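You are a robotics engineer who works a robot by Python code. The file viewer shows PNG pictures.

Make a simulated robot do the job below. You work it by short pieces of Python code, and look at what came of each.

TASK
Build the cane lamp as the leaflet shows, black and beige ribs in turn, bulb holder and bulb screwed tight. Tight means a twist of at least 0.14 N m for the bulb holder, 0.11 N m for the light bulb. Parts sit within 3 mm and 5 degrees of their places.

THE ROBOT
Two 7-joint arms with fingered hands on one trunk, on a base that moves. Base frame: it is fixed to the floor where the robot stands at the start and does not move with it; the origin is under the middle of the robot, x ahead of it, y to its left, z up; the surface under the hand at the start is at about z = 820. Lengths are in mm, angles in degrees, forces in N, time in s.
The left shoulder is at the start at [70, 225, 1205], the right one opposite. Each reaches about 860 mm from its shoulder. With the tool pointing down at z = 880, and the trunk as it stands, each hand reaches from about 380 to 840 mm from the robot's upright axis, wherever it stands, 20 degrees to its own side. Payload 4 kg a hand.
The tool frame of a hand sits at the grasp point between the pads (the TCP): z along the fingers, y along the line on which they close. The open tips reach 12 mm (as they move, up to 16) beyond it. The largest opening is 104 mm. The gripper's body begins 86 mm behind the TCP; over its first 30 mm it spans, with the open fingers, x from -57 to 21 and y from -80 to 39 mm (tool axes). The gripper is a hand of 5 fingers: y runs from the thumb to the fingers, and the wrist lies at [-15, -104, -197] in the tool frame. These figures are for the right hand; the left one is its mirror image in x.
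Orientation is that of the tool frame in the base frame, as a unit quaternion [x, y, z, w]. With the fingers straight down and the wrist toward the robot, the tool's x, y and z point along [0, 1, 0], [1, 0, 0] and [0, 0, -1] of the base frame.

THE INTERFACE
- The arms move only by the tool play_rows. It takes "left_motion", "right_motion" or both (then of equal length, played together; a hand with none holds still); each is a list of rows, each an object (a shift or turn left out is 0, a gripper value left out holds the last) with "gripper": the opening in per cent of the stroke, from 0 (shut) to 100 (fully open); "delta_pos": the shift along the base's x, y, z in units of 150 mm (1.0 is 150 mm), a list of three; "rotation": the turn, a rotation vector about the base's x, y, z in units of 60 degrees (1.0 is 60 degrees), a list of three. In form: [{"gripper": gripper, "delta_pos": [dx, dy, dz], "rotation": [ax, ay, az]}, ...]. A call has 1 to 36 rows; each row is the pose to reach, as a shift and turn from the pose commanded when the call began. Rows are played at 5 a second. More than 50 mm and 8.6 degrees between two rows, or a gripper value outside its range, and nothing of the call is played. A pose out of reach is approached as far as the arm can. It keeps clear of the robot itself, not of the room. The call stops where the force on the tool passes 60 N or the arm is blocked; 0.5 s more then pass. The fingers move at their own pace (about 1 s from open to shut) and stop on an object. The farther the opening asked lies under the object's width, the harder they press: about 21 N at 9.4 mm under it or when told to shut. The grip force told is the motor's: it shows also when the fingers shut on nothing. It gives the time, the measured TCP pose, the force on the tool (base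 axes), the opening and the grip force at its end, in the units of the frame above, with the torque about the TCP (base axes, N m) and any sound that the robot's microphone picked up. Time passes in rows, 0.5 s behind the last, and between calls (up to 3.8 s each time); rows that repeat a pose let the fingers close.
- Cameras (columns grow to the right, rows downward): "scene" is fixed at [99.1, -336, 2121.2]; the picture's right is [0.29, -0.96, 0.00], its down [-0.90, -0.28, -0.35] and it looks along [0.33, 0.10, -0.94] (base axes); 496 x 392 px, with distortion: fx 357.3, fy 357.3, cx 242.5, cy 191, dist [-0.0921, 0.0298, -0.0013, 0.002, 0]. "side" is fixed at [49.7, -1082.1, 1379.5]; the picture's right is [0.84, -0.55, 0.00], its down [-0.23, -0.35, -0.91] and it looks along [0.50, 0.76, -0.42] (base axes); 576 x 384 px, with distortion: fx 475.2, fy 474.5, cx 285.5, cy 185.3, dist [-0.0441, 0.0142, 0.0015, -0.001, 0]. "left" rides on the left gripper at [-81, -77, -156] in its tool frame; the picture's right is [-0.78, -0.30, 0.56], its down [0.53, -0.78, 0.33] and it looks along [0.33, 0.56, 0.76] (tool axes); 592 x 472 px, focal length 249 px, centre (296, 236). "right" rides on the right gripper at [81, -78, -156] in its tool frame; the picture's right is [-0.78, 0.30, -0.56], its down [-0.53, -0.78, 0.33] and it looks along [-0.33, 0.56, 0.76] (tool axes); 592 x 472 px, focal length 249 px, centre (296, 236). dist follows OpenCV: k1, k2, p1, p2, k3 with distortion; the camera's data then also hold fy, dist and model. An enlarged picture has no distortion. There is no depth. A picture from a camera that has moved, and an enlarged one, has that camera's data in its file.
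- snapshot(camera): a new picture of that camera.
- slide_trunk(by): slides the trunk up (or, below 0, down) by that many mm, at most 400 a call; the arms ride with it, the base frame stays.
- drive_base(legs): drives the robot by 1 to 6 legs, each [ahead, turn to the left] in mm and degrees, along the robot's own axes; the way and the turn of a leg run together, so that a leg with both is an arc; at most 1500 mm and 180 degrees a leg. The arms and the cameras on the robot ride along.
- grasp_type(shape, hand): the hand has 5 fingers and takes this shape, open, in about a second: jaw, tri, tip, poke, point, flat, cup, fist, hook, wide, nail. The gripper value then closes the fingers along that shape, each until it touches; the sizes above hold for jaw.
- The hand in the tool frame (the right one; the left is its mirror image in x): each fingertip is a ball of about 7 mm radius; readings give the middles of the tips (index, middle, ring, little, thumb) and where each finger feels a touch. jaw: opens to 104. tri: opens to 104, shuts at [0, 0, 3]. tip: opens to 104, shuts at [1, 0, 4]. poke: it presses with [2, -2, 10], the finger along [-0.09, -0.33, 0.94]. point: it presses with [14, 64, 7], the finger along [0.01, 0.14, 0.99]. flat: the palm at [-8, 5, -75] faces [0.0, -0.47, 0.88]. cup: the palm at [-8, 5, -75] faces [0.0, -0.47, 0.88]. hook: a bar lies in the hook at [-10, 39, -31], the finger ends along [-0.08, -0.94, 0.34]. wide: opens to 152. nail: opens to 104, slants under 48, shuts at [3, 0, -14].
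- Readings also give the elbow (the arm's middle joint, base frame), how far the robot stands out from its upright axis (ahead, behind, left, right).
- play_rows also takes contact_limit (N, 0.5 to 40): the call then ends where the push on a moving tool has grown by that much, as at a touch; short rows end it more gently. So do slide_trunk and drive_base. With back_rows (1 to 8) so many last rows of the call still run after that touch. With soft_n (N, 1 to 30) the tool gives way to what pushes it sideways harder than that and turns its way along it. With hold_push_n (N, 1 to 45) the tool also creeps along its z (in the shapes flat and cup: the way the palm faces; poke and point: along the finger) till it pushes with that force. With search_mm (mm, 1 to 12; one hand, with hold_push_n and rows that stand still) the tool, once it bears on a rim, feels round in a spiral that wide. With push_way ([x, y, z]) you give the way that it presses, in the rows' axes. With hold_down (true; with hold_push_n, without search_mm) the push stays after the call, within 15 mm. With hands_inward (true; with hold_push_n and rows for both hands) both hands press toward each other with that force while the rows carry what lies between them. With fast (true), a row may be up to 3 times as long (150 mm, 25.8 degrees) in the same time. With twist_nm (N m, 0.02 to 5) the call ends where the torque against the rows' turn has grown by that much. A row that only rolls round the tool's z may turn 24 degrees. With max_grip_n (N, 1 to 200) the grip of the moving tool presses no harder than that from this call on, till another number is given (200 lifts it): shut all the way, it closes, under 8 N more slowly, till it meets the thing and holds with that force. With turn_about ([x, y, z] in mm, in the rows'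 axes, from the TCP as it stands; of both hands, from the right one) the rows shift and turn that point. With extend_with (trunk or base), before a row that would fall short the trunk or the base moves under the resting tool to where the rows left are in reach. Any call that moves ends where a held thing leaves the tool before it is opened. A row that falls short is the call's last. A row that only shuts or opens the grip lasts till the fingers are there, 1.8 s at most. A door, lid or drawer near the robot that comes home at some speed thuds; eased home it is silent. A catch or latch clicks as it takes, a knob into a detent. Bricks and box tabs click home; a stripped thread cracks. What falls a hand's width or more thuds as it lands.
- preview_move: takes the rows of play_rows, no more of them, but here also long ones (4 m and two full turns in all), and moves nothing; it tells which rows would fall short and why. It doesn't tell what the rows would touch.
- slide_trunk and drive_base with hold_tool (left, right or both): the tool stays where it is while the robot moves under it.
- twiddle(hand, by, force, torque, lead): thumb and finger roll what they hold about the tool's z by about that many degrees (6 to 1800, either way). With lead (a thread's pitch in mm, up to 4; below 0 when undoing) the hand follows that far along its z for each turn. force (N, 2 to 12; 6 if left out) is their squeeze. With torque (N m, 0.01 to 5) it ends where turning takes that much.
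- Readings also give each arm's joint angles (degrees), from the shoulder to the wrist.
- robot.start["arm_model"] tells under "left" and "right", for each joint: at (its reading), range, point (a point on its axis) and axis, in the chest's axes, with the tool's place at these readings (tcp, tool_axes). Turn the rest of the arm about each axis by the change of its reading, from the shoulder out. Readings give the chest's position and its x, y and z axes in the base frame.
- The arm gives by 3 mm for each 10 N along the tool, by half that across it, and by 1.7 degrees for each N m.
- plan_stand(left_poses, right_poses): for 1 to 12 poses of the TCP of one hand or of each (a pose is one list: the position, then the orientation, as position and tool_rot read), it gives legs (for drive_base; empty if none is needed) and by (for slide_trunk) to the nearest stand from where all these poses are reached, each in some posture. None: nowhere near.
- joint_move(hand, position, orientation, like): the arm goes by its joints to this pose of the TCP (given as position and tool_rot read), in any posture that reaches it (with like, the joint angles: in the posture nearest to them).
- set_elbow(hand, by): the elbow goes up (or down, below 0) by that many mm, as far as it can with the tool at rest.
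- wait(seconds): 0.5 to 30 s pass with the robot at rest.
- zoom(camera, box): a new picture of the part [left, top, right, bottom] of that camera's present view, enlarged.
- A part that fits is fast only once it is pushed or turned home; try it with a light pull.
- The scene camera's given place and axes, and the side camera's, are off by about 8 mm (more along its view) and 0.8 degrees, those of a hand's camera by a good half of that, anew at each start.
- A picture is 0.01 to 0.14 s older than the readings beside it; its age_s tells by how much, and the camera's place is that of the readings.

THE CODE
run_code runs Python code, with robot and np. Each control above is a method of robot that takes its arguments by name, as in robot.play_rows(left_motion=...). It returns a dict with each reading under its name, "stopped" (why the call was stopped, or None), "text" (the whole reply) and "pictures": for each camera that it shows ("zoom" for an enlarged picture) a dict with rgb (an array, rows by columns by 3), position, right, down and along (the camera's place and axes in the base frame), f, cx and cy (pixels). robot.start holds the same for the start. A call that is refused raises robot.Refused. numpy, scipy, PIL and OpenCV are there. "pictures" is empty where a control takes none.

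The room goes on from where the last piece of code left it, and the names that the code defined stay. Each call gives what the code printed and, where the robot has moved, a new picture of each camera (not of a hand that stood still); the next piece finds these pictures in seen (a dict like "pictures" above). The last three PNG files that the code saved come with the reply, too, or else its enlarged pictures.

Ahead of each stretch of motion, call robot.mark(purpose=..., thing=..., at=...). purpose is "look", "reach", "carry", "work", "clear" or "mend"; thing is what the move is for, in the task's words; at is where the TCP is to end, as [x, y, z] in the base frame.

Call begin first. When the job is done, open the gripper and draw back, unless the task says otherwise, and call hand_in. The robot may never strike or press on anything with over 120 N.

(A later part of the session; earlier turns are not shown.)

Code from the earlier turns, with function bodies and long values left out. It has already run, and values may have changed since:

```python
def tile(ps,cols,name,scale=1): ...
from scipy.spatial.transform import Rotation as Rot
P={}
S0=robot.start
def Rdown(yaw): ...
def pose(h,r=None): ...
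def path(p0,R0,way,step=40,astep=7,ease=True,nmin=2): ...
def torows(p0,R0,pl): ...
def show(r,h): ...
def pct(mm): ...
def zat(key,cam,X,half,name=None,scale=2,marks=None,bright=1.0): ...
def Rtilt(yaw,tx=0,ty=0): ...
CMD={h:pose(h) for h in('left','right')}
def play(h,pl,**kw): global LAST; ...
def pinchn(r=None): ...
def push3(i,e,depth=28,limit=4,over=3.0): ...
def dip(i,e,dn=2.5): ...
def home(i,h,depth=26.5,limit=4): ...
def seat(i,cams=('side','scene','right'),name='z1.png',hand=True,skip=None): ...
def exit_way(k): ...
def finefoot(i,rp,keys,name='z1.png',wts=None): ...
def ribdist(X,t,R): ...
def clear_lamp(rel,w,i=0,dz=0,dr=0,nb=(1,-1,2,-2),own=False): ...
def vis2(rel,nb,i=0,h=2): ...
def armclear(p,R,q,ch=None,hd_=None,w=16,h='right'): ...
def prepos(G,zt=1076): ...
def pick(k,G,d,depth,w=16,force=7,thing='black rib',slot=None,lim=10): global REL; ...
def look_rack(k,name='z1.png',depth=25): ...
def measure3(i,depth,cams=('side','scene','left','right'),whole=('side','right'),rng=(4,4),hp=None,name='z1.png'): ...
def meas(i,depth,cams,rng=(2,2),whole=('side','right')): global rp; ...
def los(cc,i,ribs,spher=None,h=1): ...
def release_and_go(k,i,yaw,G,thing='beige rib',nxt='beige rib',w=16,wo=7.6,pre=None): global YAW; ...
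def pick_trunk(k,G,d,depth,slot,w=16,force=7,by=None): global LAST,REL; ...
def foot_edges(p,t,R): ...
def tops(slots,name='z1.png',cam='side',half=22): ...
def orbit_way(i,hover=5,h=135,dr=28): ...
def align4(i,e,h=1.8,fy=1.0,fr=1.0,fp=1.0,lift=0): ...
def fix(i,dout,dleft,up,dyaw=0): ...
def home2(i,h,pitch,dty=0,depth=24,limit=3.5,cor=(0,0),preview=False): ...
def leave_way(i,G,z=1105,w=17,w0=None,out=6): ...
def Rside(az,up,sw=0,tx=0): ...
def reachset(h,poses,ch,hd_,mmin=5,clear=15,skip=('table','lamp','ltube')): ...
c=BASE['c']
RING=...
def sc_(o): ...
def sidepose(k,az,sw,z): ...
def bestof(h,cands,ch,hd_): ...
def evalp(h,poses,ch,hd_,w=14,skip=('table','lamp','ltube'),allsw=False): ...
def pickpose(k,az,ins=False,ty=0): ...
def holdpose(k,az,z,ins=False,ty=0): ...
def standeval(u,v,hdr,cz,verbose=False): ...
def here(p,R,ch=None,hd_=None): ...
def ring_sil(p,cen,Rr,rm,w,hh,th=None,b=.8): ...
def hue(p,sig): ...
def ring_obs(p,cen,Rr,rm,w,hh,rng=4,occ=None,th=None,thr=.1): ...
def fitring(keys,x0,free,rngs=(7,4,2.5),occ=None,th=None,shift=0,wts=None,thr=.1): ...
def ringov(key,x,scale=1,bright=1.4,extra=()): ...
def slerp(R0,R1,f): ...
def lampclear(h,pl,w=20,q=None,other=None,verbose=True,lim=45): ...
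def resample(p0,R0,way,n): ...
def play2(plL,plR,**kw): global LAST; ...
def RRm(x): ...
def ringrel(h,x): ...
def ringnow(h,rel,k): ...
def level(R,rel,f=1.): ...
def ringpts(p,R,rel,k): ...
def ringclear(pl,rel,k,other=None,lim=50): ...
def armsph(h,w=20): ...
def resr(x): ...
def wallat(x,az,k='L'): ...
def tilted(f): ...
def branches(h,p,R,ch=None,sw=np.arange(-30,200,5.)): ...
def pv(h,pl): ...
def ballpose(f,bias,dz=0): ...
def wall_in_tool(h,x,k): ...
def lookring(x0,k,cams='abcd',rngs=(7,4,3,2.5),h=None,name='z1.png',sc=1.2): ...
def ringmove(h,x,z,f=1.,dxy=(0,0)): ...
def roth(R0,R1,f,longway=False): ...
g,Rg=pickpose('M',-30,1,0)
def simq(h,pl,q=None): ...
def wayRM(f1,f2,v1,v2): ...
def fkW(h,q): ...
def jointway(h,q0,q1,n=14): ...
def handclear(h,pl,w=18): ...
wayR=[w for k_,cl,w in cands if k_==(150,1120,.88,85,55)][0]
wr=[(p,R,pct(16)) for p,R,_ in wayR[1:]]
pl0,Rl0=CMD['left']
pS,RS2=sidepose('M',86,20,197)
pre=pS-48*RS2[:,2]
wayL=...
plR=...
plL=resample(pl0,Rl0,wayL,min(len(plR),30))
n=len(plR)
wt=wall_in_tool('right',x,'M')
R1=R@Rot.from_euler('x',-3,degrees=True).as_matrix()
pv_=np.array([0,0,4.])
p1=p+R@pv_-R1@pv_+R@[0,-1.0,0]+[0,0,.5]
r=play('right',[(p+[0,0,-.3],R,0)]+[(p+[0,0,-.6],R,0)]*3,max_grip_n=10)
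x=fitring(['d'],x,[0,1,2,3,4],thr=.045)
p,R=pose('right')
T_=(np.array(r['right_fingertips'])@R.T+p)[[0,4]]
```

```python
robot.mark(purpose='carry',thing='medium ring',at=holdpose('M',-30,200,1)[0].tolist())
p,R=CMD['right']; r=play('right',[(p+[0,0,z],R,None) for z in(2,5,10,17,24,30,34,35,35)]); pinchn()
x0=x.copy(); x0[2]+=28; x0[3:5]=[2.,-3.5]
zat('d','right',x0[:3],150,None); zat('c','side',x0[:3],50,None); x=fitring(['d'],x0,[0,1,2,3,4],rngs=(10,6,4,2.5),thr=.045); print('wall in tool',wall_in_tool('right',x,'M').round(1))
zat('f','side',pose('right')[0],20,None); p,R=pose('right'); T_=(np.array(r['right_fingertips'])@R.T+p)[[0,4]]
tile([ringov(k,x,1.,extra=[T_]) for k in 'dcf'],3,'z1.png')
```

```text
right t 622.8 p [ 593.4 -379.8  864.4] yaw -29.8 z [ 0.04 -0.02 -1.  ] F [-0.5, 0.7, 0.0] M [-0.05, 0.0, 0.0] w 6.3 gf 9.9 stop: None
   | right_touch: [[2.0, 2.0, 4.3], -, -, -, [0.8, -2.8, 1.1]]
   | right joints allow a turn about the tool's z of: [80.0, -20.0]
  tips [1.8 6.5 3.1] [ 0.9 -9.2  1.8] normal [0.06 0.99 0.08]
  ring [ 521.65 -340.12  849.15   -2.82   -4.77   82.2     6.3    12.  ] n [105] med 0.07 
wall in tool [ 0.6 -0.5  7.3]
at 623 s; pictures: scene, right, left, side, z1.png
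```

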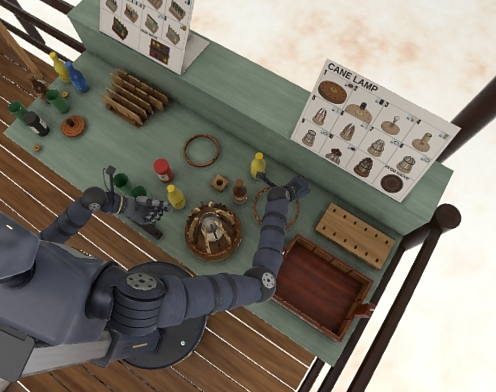

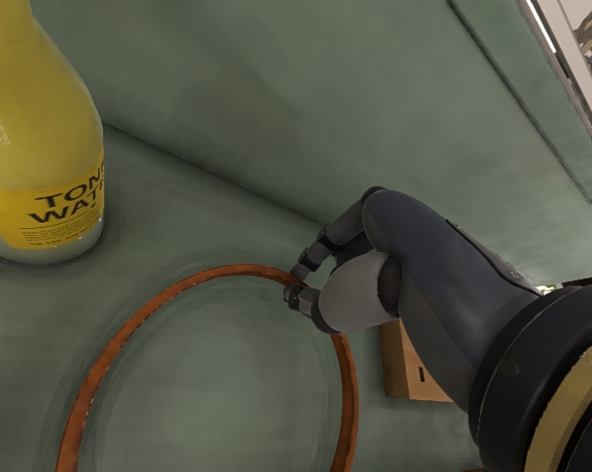

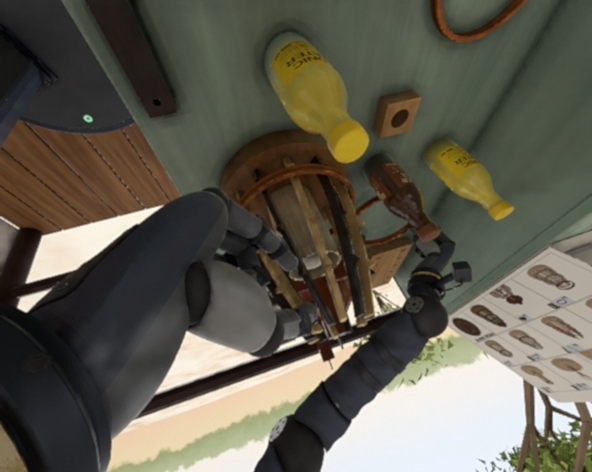

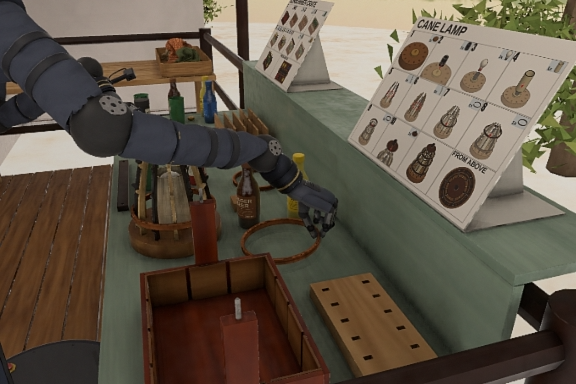

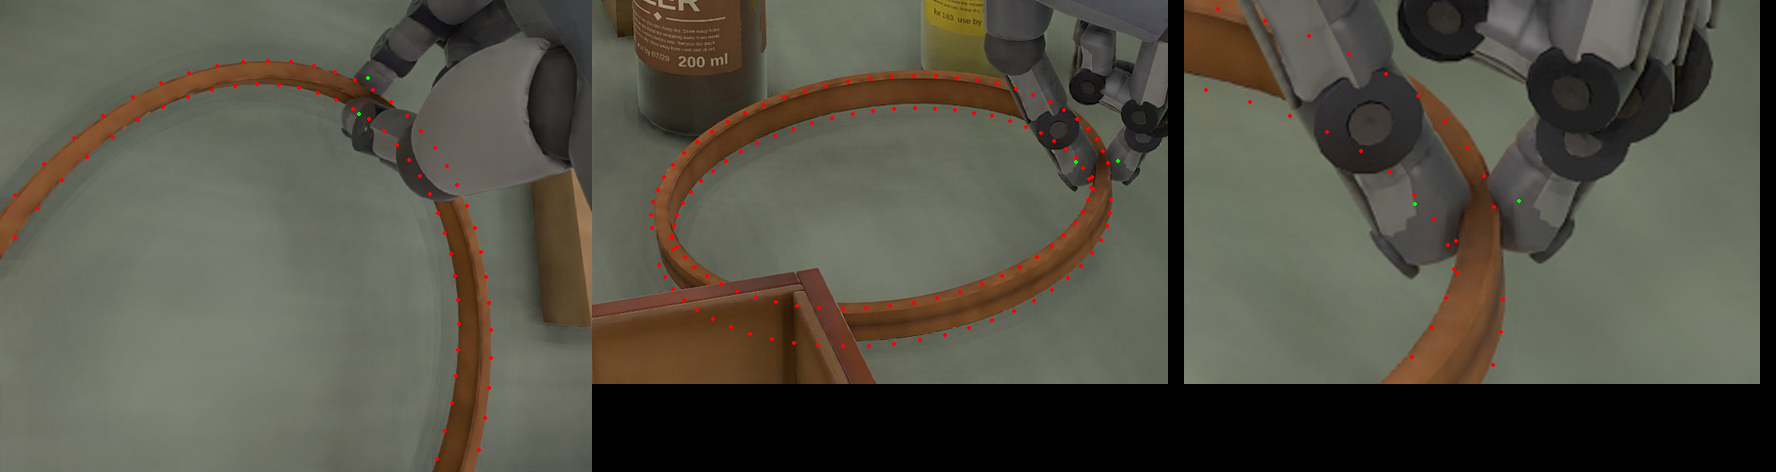

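```python
def inhand_ring(h,x,k,key=None,half=150):
    key=key or ('d' if h=='right' else 'a'); zat(key,h,x[:3],half,None); x=fitring([key],x,[0,1,2,3,4],rngs=(6,4,2.5),thr=.045); rel=ringrel(h,x)
    print('  wall in tool',wall_in_tool(h,x,k).round(2),'centre',rel[0].round(1),'normal',rel[1].round(3)); return x,rel
x,rel=inhand_ring('right',x,'M')
for _ in range(2):
    r=robot.wait(seconds=2.5); LAST=r; show(r,'right'); pinchn(); x,rel=inhand_ring('right',ringnow('right',rel,'M'),'M')
```

```text
ring [ 521.65 -340.1   849.13   -2.85   -4.79   82.2     6.3    12.  ] n [108] med 0.06 
  wall in tool [ 0.63 -0.56  7.28] centre [ -1.3 -82.6  11.3] normal [ 0.01 -0.05 -1.  ]
right t 625.3 p [ 593.2 -379.9  864.1] yaw -29.8 z [ 0.04 -0.02 -1.  ] F [0.6, -0.4, 0.1] M [-0.05, 0.0, 0.02] w 6.3 gf 10.0 stop: None
   | right_mean force: [0.08, 0.08, -0.44]
   | right_touch: [[1.6, 1.5, 3.1], -, -, -, [1.3, -3.4, 1.3]]
  tips [1.8 6.5 3.1] [ 0.9 -9.2  1.8] normal [0.06 0.99 0.08]
  ring [ 521.52 -340.16  848.8    -2.91   -4.78   82.2     6.3    12.  ] n [107] med 0.06 
  wall in tool [ 0.7  -0.52  7.29] centre [ -1.3 -82.6  11.3] normal [ 0.01 -0.05 -1.  ]
right t 627.8 p [ 593.2 -379.9  864.1] yaw -29.8 z [ 0.04 -0.02 -1.  ] F [0.5, 0.0, 0.1] M [0.04, 0.0, 0.0] w 6.3 gf 10.2 stop: None
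   | right_mean force: [-0.13, 0.05, -0.13]
   | right_touch: [[0.9, 1.4, 3.6], -, -, -, [1.5, -2.1, 1.6]]
  tips [1.8 6.5 3.1] [ 0.9 -9.2  1.8] normal [0.06 0.99 0.08]
  ring [ 521.49 -340.14  848.89   -2.85   -4.78   82.2     6.3    12.  ] n [108] med 0.07 
  wall in tool [ 0.7  -0.55  7.23] centre [ -1.3 -82.6  11.2] normal [ 0.01 -0.05 -1.  ]
at 628 s; pictures: scene, side, 1134_zoom.png, 1136_zoom.png, 1138_zoom.png
```

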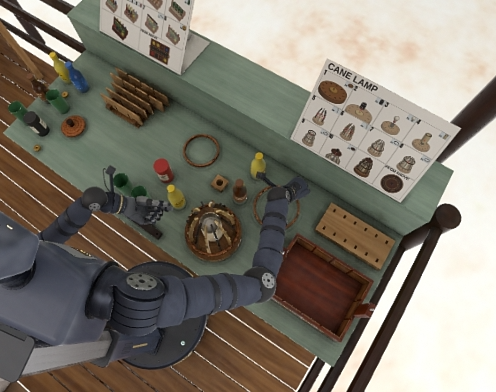

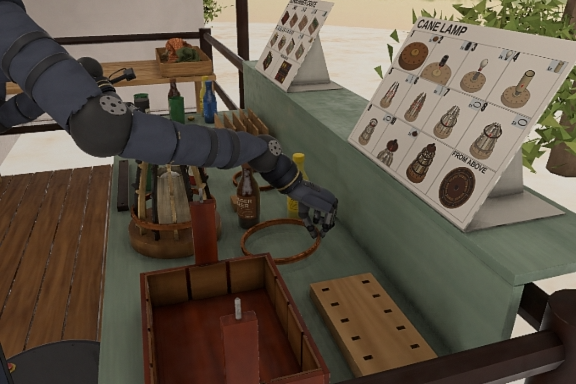

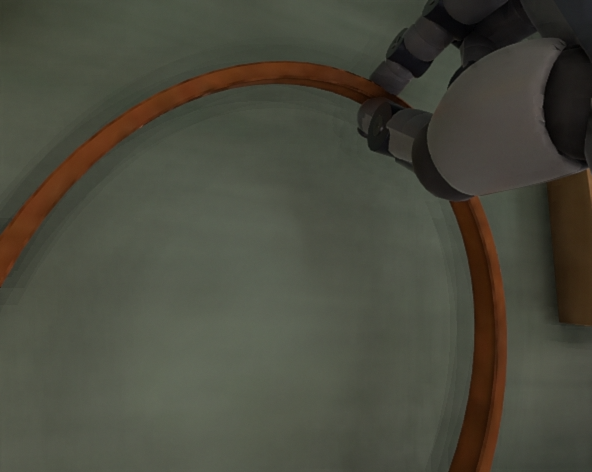

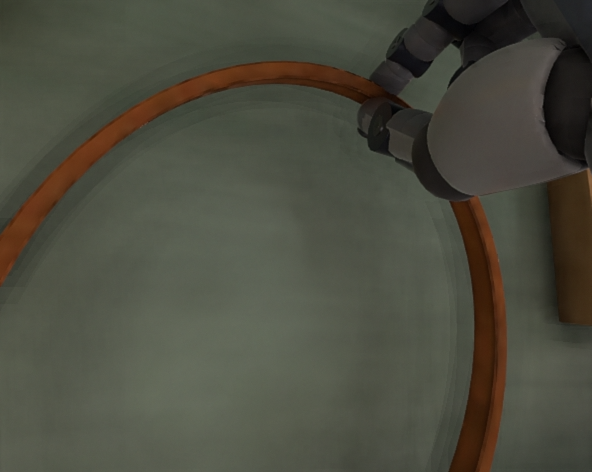

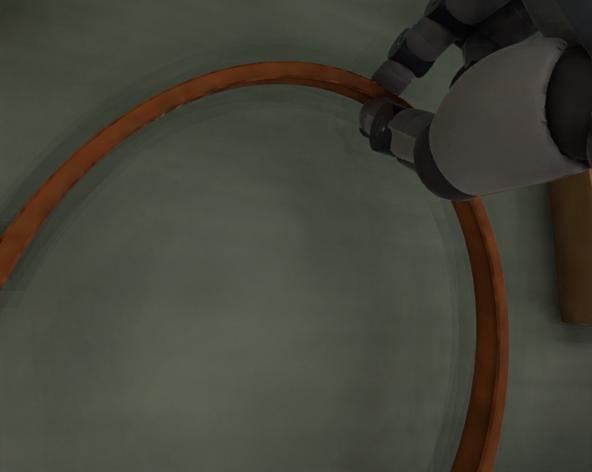

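```python
def smooth(p0,R0,way,n):
    """n rows along the way with a smooth start and end"""
    pl=path(p0,R0,way,1.,.2,ease=False); pl=[(p0,R0,None)]+pl; t=np.arange(1,n+1)/n; v=np.minimum(1,np.minimum(np.arange(n)+.5,n-np.arange(n)-.5)/min(5,n/2)); v=np.sin(v*np.pi/2)**1.5; s=np.cumsum(v)/v.sum()*(len(pl)-1); out=[]
    for x_ in s:
        i=min(int(x_),len(pl)-2); f=x_-i; out.append((pl[i][0]+f*(pl[i+1][0]-pl[i][0]),slerp(pl[i][1],pl[i+1][1],f),pl[i+1][2]))
    return out
relM=rel; p,R=CMD['right']; Rl=level(R,relM); pH=c+[0,0,238]-Rl@relM[0]
w1=[(np.r_[p[:2]+[-8,-2],950],slerp(R,Rl,.6)),(np.r_[p[:2]+[-35,15],1030],Rl)]; w2=[(np.r_[.55*p[:2]+.45*pH[:2],1090],Rl),(pH,Rl)]
pl1=smooth(p,R,w1,16); pl2=smooth(*pl1[-1][:2],w2,22); pl3=[(pH-[0,0,z],Rl,None) for z in(20,40)]
ringclear(pl1+pl2+pl3,relM,'M',armsph('left',28)); lampclear('right',pl1+pl2+pl3,6,other=armsph('left',28)); Q,em=simq('right',pl1+pl2+pl3); print(Q[[15,25,37,39]].round())
s=pv('right',pl1+pl2+pl3); print(s)
if s.startswith('every'):
    r=play('right',pl1); pinchn(); x,rel=inhand_ring('right',ringnow('right',relM,'M'),'M'); tile([ringov('d',x,1)],1,'z1.png')
```

```text
ring [((14.9, 26), 'ribs'), ((25.4, 4), 'crate'), ((31.6, 0), 'G'), ((32.2, 38), 'other'), ((41.8, 11), 'Gn'), ((49.2, 0), 'Y')]
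   right ik 0 [ 63.  66. -82. 131.  36. -87.  96.] [((16.1, 'tIP', 39), 'ribs'), ((35.1, 'fore', 0), 'boltL')]
[[ 40.  63. -46.  91.  43. -66.  55.]
 [ 51.  68. -56. 111.  45. -79.  69.]
 [ 67.  67. -78. 133.  43. -91.  94.]
 [ 63.  66. -82. 131.  36. -87.  96.]]
every row is in reach
right t 631.2 p [ 558.1 -367.  1028.6] yaw -30.0 z [-0.04  0.03 -1.  ] F [0.0, -0.1, -0.2] M [-0.04, -0.01, 0.05] w 6.2 gf 10.3 stop: None
   | right_touch: [[0.9, 2.4, 3.6], -, -, -, [0.5, -2.7, 2.0]]
   | right joints allow a turn about the tool's z of: [120.0, -120.0]
  tips [1.8 6.5 3.1] [ 0.9 -9.2  1.8] normal [0.06 0.99 0.08]
  ring [ 487.14 -325.47 1022.4    -0.28   -0.48   82.2     6.3    12.  ] n [87] med 0.11 
  wall in tool [0.47 0.24 5.4 ] centre [  0.5 -81.8  10.2] normal [ 0.   -0.06 -1.  ]
at 631 s; pictures: scene, right, side, z1.png
```

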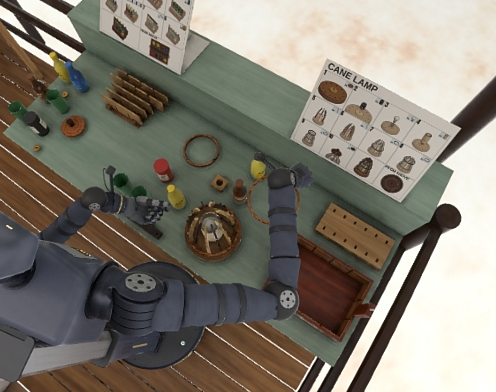

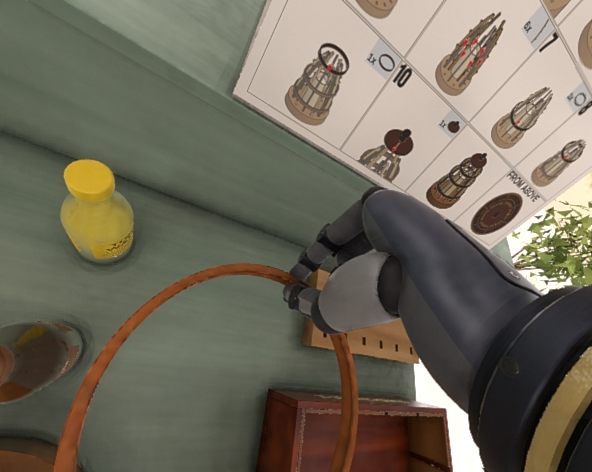

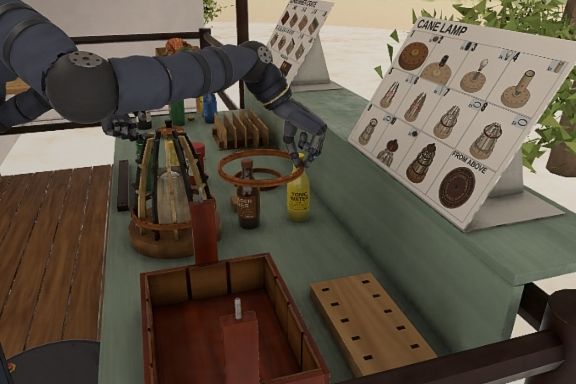

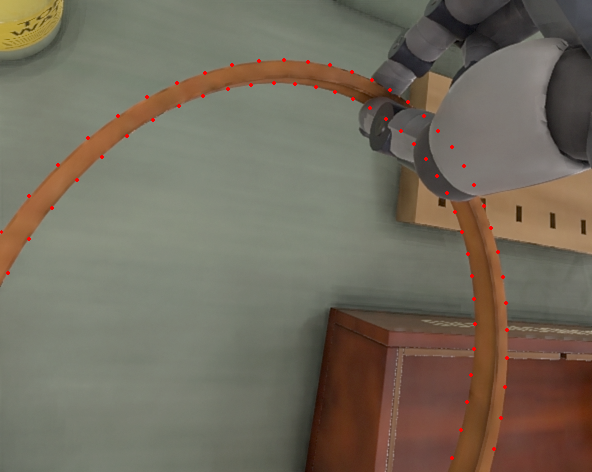

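```python
p,R=CMD['right']; relM=((relM[0]+rel[0])/2,rel[1]); Rl=level(R,relM); pH=c+[0,0,236]-Rl@relM[0]
w2=[(np.r_[.72*p[:2]+.28*pH[:2],1088],Rl),(np.r_[.3*p[:2]+.7*pH[:2],1104],Rl),(pH,Rl),(pH-[0,0,39],Rl)]
pl2=smooth(p,R,w2,30); print(np.linalg.norm(np.diff([o[0] for o in pl2],axis=0),axis=1).max())
ringclear(pl2,relM,'M',armsph('left',28)); lampclear('right',pl2,6,other=armsph('left',28))
s=pv('right',pl2); print(s)
if s.startswith('every'):
    r=play('right',pl2); pinchn(); print(r['right_joint angles'])
    x=lookring(ringnow('right',relM,'M'),'M',h='right')
```

```text
14.635675639865003
   ring [((21.6, 12), 'ribs'), ((32.2, 25), 'other')]
   right ik 0 [ 62.  66. -81. 131.  37. -87.  96.] [((15.1, 'tIP', 29), 'ribs')]
every row is in reach
right t 637.6 p [ 434.  -183.9 1057. ] yaw -29.9 z [-0.05  0.03 -1.  ] F [-0.4, 0.9, -0.6] M [0.02, -0.02, 0.04] w 6.5 gf 10.2 stop: None
   | right_touch: [[1.1, 1.5, 2.8], -, -, -, [1.2, -3.7, 1.1]]
   | right joints allow a turn about the tool's z of: [80.0, -250.0]
  tips [1.8 6.5 3.1] [ 0.9 -9.2  1.8] normal [0.06 0.99 0.08]
[33.5, 58.8, -47.1, 130.8, 30.9, -96.8, 82.6]
  ring [ 361.91 -140.85 1048.77   -0.19   -0.23   82.2     6.3    12.  ] n [73, 83, 90, 45] med 0.16 [[-0.0, 0.6], [-0.1, -1.5], [0.9, -1.1], [1.4, -0.0]]
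  centre from the lamp axis [ -0.3   2.1 195.9] seat 111.1
  wall in the tool [ 0.5 -1.3  7.9]
at 638 s; pictures: scene, right, side, z1.png
```

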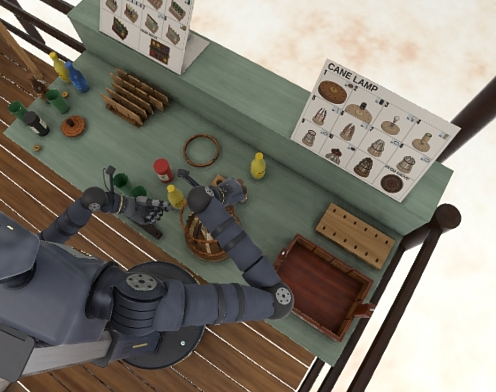

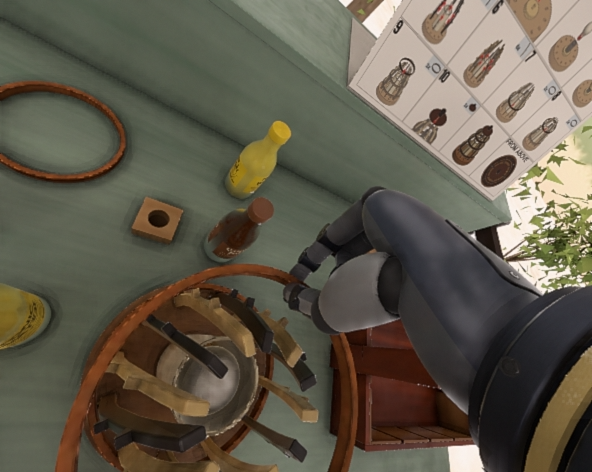

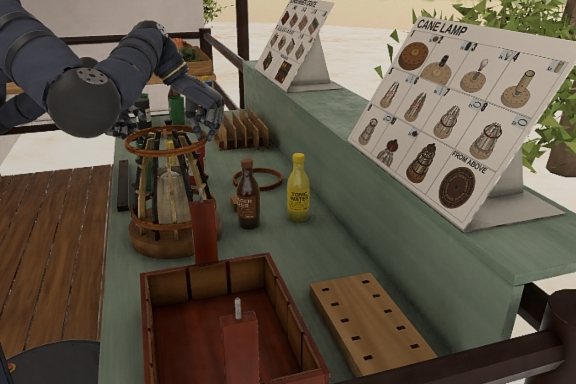

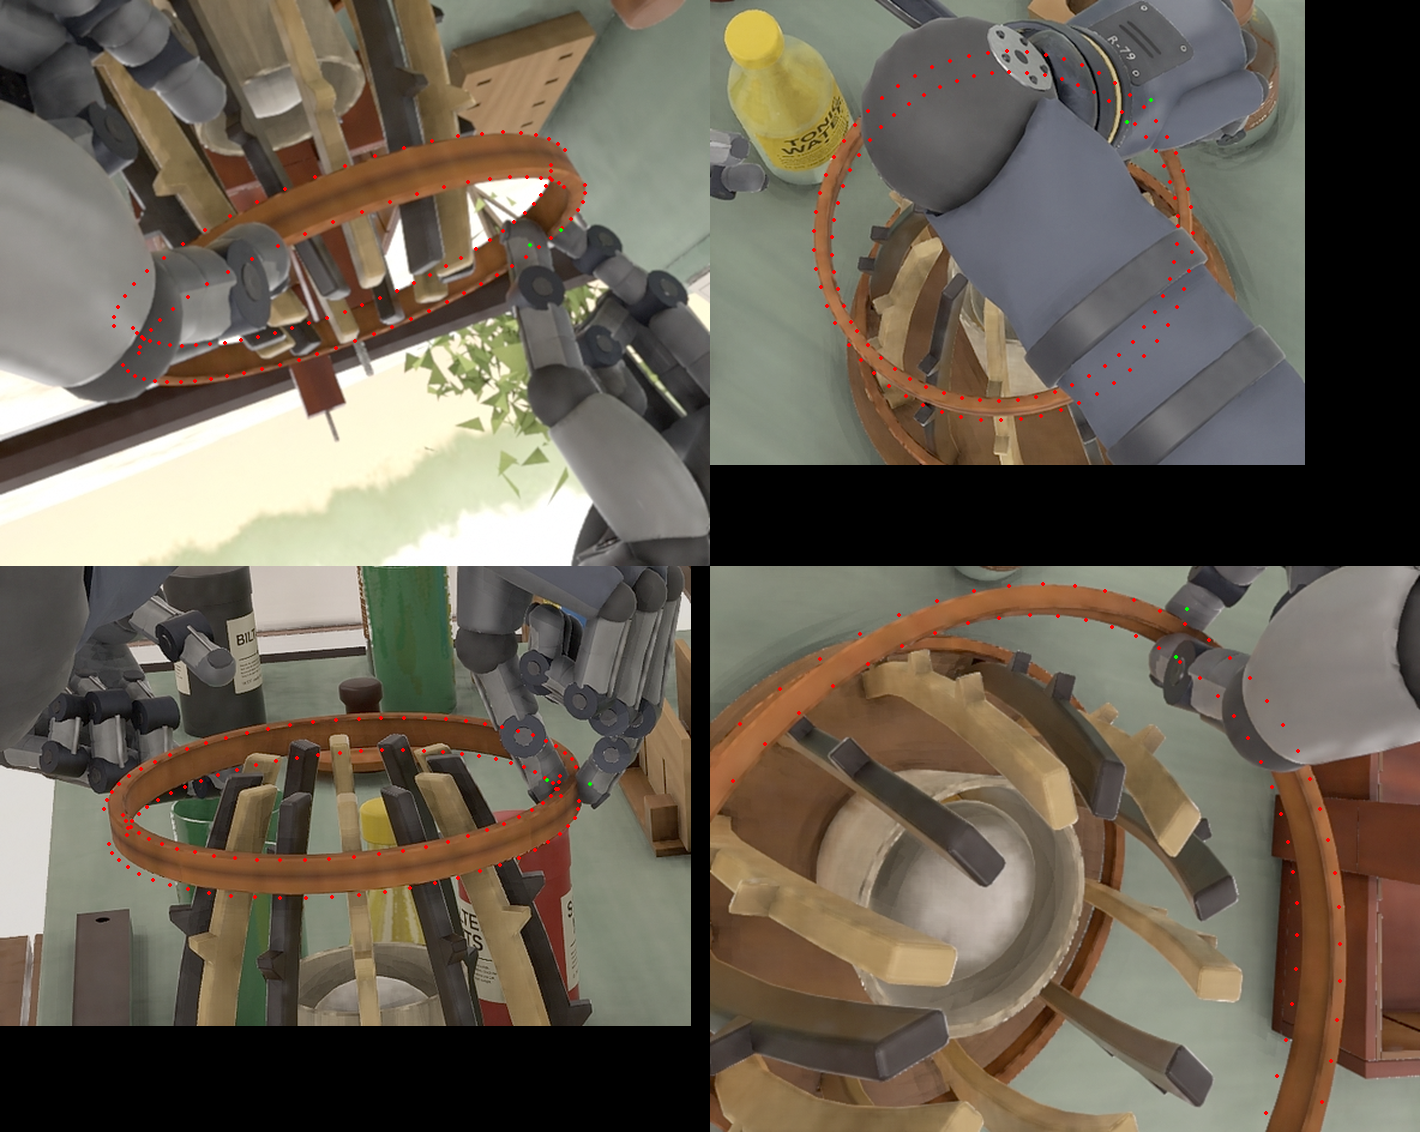

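```python
for h,key in(('left','a'),('right','d')):
    p,R=pose(h); q=P[key]; p0_,R0_=pose(h,S0); q0=P['0'+h]; print(h,((q['position']-p)@R).round(1),((q0['position']-p0_)@R0_).round(1))
xa=fitring(['a'],x,[0,1,2,3,4],rngs=(3,2.5),thr=.04); xf=fitring(['b','c'],x,[0,1,2,3,4],rngs=(3,2.5),thr=.04)
p,R=CMD['left']; pm=pose('left')[0]
for xx in(x,xa,xf): print(((wallat(xx,86,'M')-pm)@R).round(1))
wM=(wallat(x,86,'M')+wallat(xa,86,'M'))/2; p1=wM-R@[-.5,-.8,2.6]+(p-pm)*.5
pl=path(p,R,[(p1,R,pct(23))],11,4); lampclear('left',pl+[(p1-[0,0,85],R,pct(18))],23,other=armsph('right',6)); s=pv('left',pl+[(p1-[0,0,85],R,None)]); print(s)
if s.startswith('every'):
    robot.mark(purpose='reach',thing='medium ring',at=p1.tolist()); r=play('left',pl); print(np.array(r['left_fingertips'])[[0,4]])
    x=lookring(x,'M',h='left'); xa=fitring(['a'],x,[0,1,2,3,4],rngs=(3,2.5),thr=.04); xf=fitring(['b','c'],x,[0,1,2,3,4],rngs=(3,2.5),thr=.04)
    print(wall_in_tool('left',xa,'M').round(1),wall_in_tool('left',xf,'M').round(1),pose('left')[0]-CMD['left'][0])
    p,R=pose('left'); T_=(np.array(r['left_fingertips'])@R.T+p)[[0,4]]
    zat('e','left',T_.mean(0),50,None); zat('f','side',T_.mean(0),16,None); zat('g','scene',T_.mean(0),14,None)
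    tile([ringov(k,x,1.,extra=[T_]) for k in'efg'],3,'z2.png')
```

```text
left [ -81.3  -78.2 -155.4] [ -82.   -77.6 -155.3]
right [  80.8  -78.1 -154.7] [  82.1  -77.7 -155.7]
  ring [ 360.88 -136.97 1051.04   -0.33    0.27   82.2     6.3    12.  ] n [109] med 0.26 
  ring [ 363.07 -140.58 1050.29    0.1    -0.01   82.2     6.3    12.  ] n [80, 185] med 0.27 
[ 0.3 -0.2 49.2]
[-0.4 -2.2 45.5]
[ 0.5 -2.1 48.8]
   left ik 0 [ -9.  -3. -33. 106.  30. -60. 132.] [((11.6, 'itip', 6), 'ribs'), ((40.4, 'ttip', 6), 'ltube'), ((42.9, 'imcp', 6), 'Y2')]
every row is in reach
left t 639.9 p [ 366.8  -54.7 1048. ] yaw 41.8 z [ 0.28 -0.96 -0.  ] F [0.6, -0.4, -0.8] M [0.04, 0.02, -0.02] w 22.0 gf 0.0 stop: None
   | left joints allow a turn about the tool's z of: [90.0, -50.0]
[[ -0.4  19.2   3.6]
 [  0.8 -20.1   2.9]]
  ring [ 362.55 -141.05 1048.84   -0.12   -0.02   82.2     6.3    12.  ] n [106, 80, 178, 54] med 0.26 [[0.1, 0.1], [-0.0, -1.1], [0.8, -1.2], [1.7, 0.5]]
  centre from the lamp axis [  0.3   2.  195.9] seat 111.1
  wall in the tool [ 0.5 -0.7  4.3]
  ring [ 362.43 -140.9  1049.02   -0.36   -0.03   82.2     6.3    12.  ] n [108] med 0.37 
  ring [ 363.43 -140.86 1049.82    0.03   -0.05   82.2     6.3    12.  ] n [78, 182] med 0.29 
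[ 0.5 -0.5  4.2] [ 0.2 -1.9  4.2] [ 0.13 -0.02 -0.99]
at 640 s; pictures: scene, left, side, z1.png, z2.png
```

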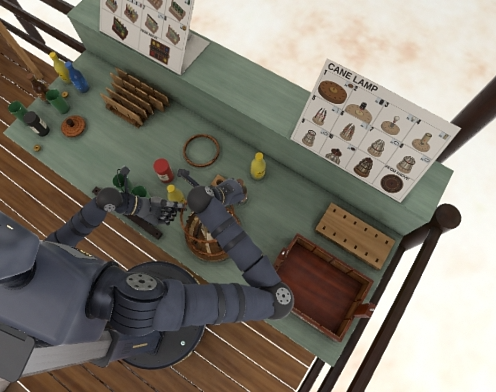

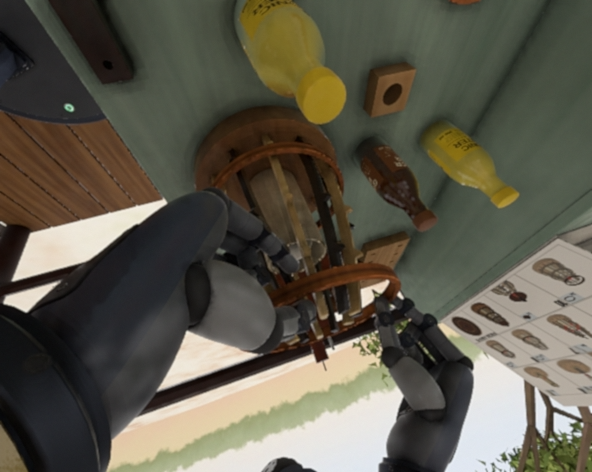

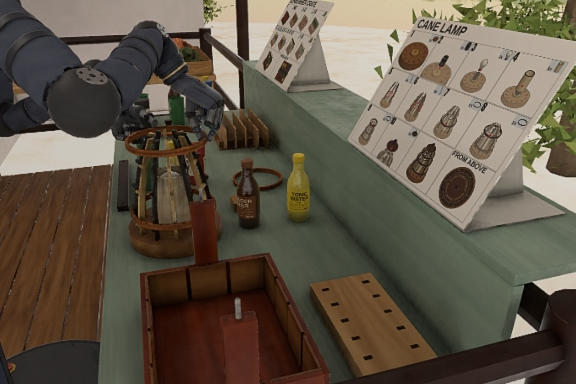

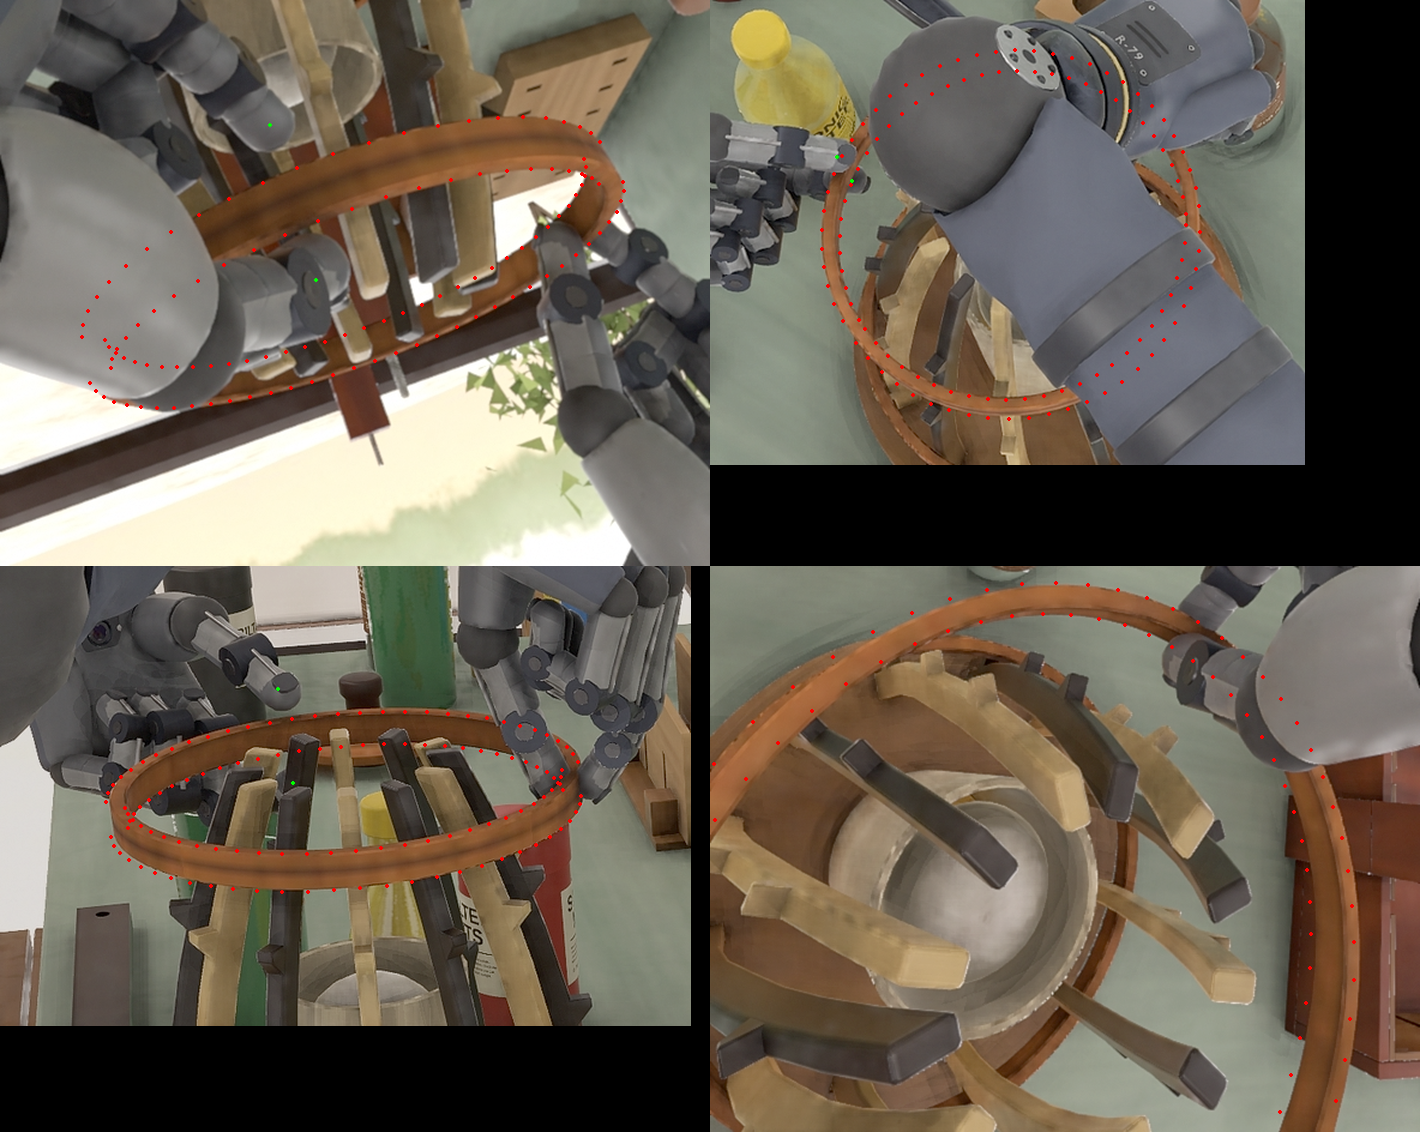

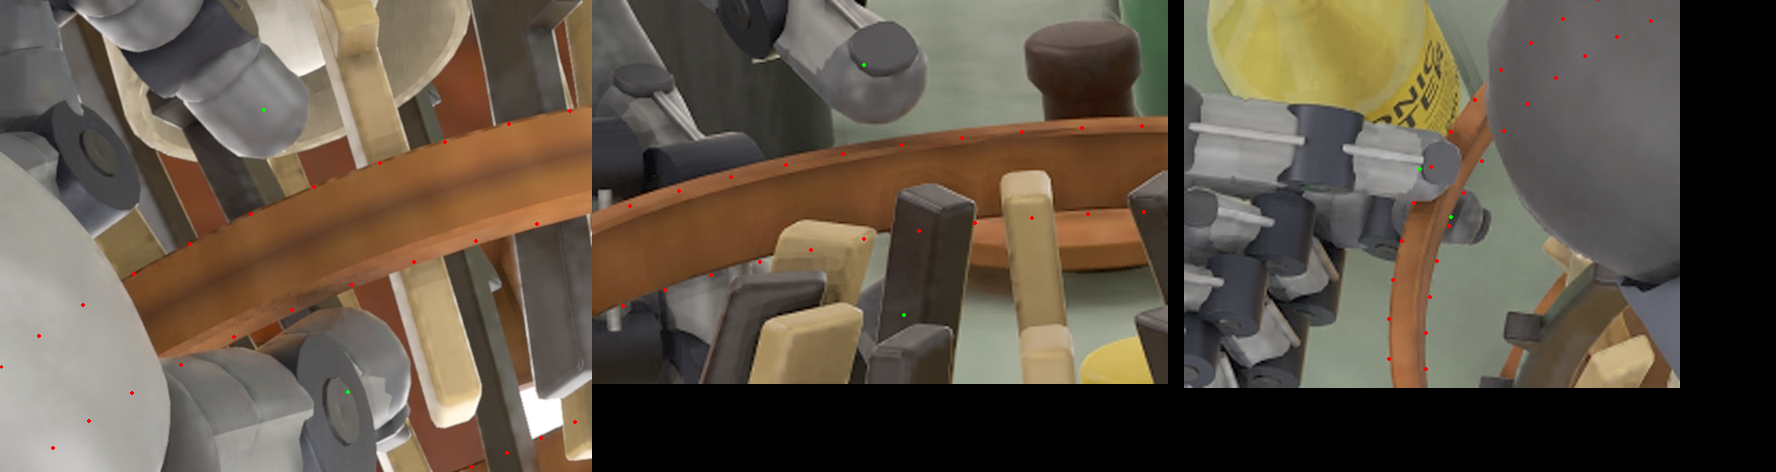

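```python
def tipd(h): ft=np.array(LAST[h+'_fingertips']); print('  tips',ft[0],ft[4],'apart %.1f'%np.linalg.norm(ft[0]-ft[4]))
p,R=CMD['left']; p1=p+R@[0,0,.8]
r=play('left',[(p1,R,pct(19)),(p1,R,0),(p1,R,0),(p1,R,0),(p1,R,0)],max_grip_n=11); tipd('left'); show(r,'right'); tipd('right')
x=lookring(x,'M',h='left')
```

```text
left t 641.6 p [ 366.6  -55.4 1048.5] yaw 52.9 z [ 0.27 -0.96 -0.  ] F [-0.4, 0.4, -0.6] M [-0.01, 0.01, 0.01] w 9.4 gf 11.3 stop: None
   | left_mean force: [-0.13, 0.36, 0.28]
   | left_touch: [[-1.1, 5.9, 3.8], -, -, -, [0.7, -6.6, 3.6]]
   | left joints allow a turn about the tool's z of: [90.0, -50.0]
  tips [-1.4 10.3  3.7] [  0.  -11.7   2.8] apart 22.1
right t 641.6 p [ 434.2 -184.2 1056.6] yaw -29.9 z [-0.05  0.03 -1.  ] F [-0.2, -0.1, -0.2] M [0.01, 0.02, -0.01] w 6.6 gf 9.9 stop: None
   | right_mean force: [-0.09, 0.15, -0.01]
   | right_touch: [[0.5, 2.5, 3.4], -, -, -, [0.8, -4.5, 3.0]]
   | left joints allow a turn about the tool's z of: [90.0, -50.0]
  tips [1.8 6.5 3.1] [ 0.2 -8.8  2. ] apart 15.4
  ring [ 361.97 -141.1  1047.68   -0.24   -0.95   82.2     6.3    12.  ] n [105, 76, 173, 54] med 0.22 [[-0.4, 0.1], [0.2, -1.4], [1.3, -1.3], [1.7, 0.0]]
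  centre from the lamp axis [ -0.2   1.9 194.8] seat 111.1
  wall in the tool [0.6 1.1 3.6]
at 642 s; pictures: scene, left, side, z1.png
```

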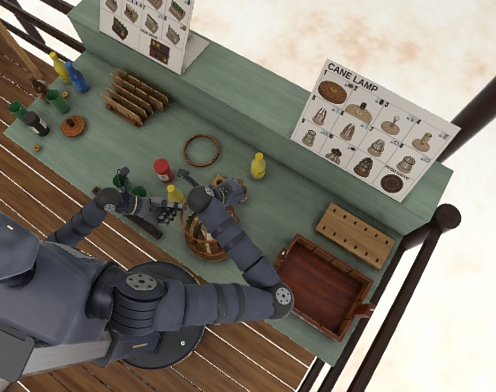

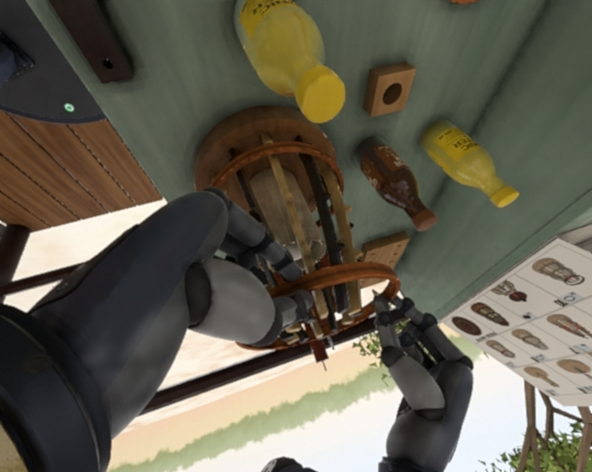

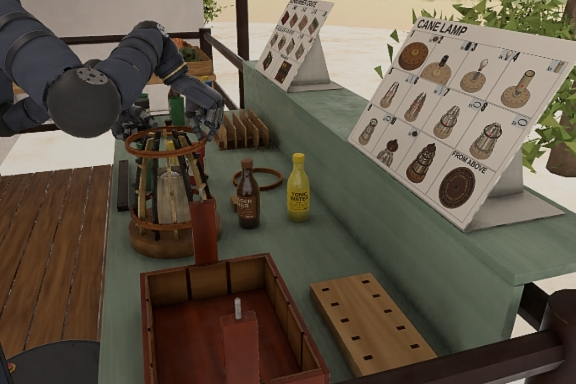

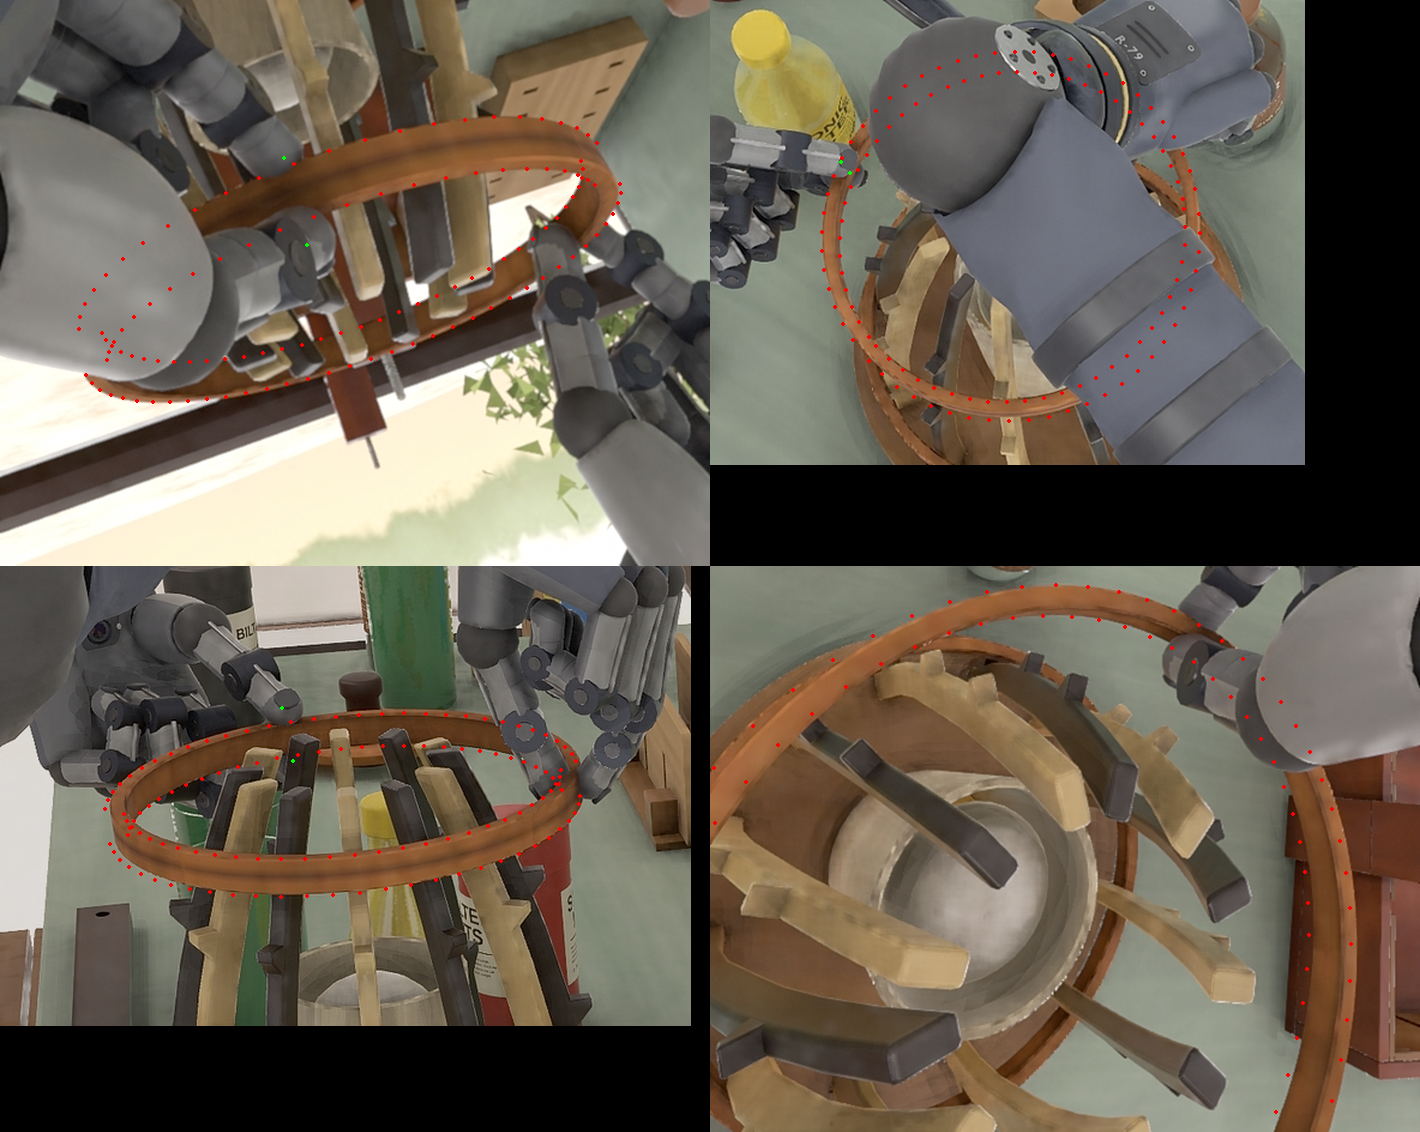

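```python
p,R=CMD['right']; gS,RgS=pickpose('S',-130,0,0); RgS=Rtilt(50,-2.5,0)
wayR=[(p+[1,0,22],R,None),(p+[12,-6,55],slerp(R,Rdown(30),.15),None),(np.array([490,-195,1130.]),Rdown(30),None)]
plR=path(p,R,wayR[:1],8,8,ease=False); plR+=path(*plR[-1][:2],wayR[1:],30,7.5)
pH,RH_=holdpose('S',-100,217,0)
nxt=path(*plR[-1][:2],[(np.r_[gS[:2]+[-15,-20],1040],RgS),(gS,RgS),(gS+[0,0,200],RgS),(pH+[30,0,30],RH_),(pH,RH_)])
lampclear('right',plR,15,other=armsph('left',12)); Q,em=simq('right',plR+nxt); print(em,Q[[len(plR)-1,-1]].round()); lampclear('right',nxt,15,q=Q[len(plR)-1]); s=pv('right',plR+nxt); print(s)
if s.startswith('every'):
    robot.mark(purpose='clear',thing='medium ring',at=wayR[1][0].tolist())
    r=play('right',[(p,R,pct(15))]); r=play('right',plR); print(r['right_joint angles']); tipd('left')
    x=lookring(x,'M',h='left')
```

```text
right ik 0 [ 59.  74. -61. 116.  76. -56.  10.] [((16.5, 'tIP', 0), 'ribs')]
0.0430266134155183 [[ 59.  74. -61. 116.  76. -56.  10.]
 [ 28.  88. -46. 119. 113. -55. -64.]]
   right ik 0 [ 28.  88. -46. 119. 113. -55. -64.] [((-13.7, 'fore', 12), 'ribs'), ((20.1, 'fore', 12), 'Gn'), ((28.5, 'tprox', 12), 'blk')]
every row is in reach
right t 642.9 p [ 434.2 -184.2 1056.7] yaw -30.1 z [-0.05  0.03 -1.  ] F [0.3, 0.2, 0.0] M [0.01, 0.03, 0.0] w 12.5 gf 0.1 stop: None
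   | right_mean force: [0.07, -0.11, -0.11]
   | right joints allow a turn about the tool's z of: [80.0, -250.0]
right t 646.1 p [ 490.4 -196.  1130.5] yaw 29.8 z [ 0.01 -0.   -1.  ] F [-1.3, 0.1, -0.7] M [0.03, 0.02, -0.02] w 13.2 gf 0.1 stop: None
   | right joints allow a turn about the tool's z of: [150.0, -180.0]
[41.7, 69.1, -39.5, 116.2, 72.6, -63.5, 8.0]
  tips [-1.4 10.3  3.7] [  0.  -11.7   2.8] apart 22.1
  ring [ 362.43 -141.75 1047.43    0.44   -1.17   82.2     6.3    12.  ] n [112, 167, 195, 99] med 0.14 [[-2.1, -0.0], [-0.7, -0.1], [-0.0, -0.4], [0.1, 0.1]]
  centre from the lamp axis [  0.2   1.3 194.5] seat 111.1
  wall in the tool [0.4 0.2 4.1]
at 646 s; pictures: scene, right, side, z1.png
```

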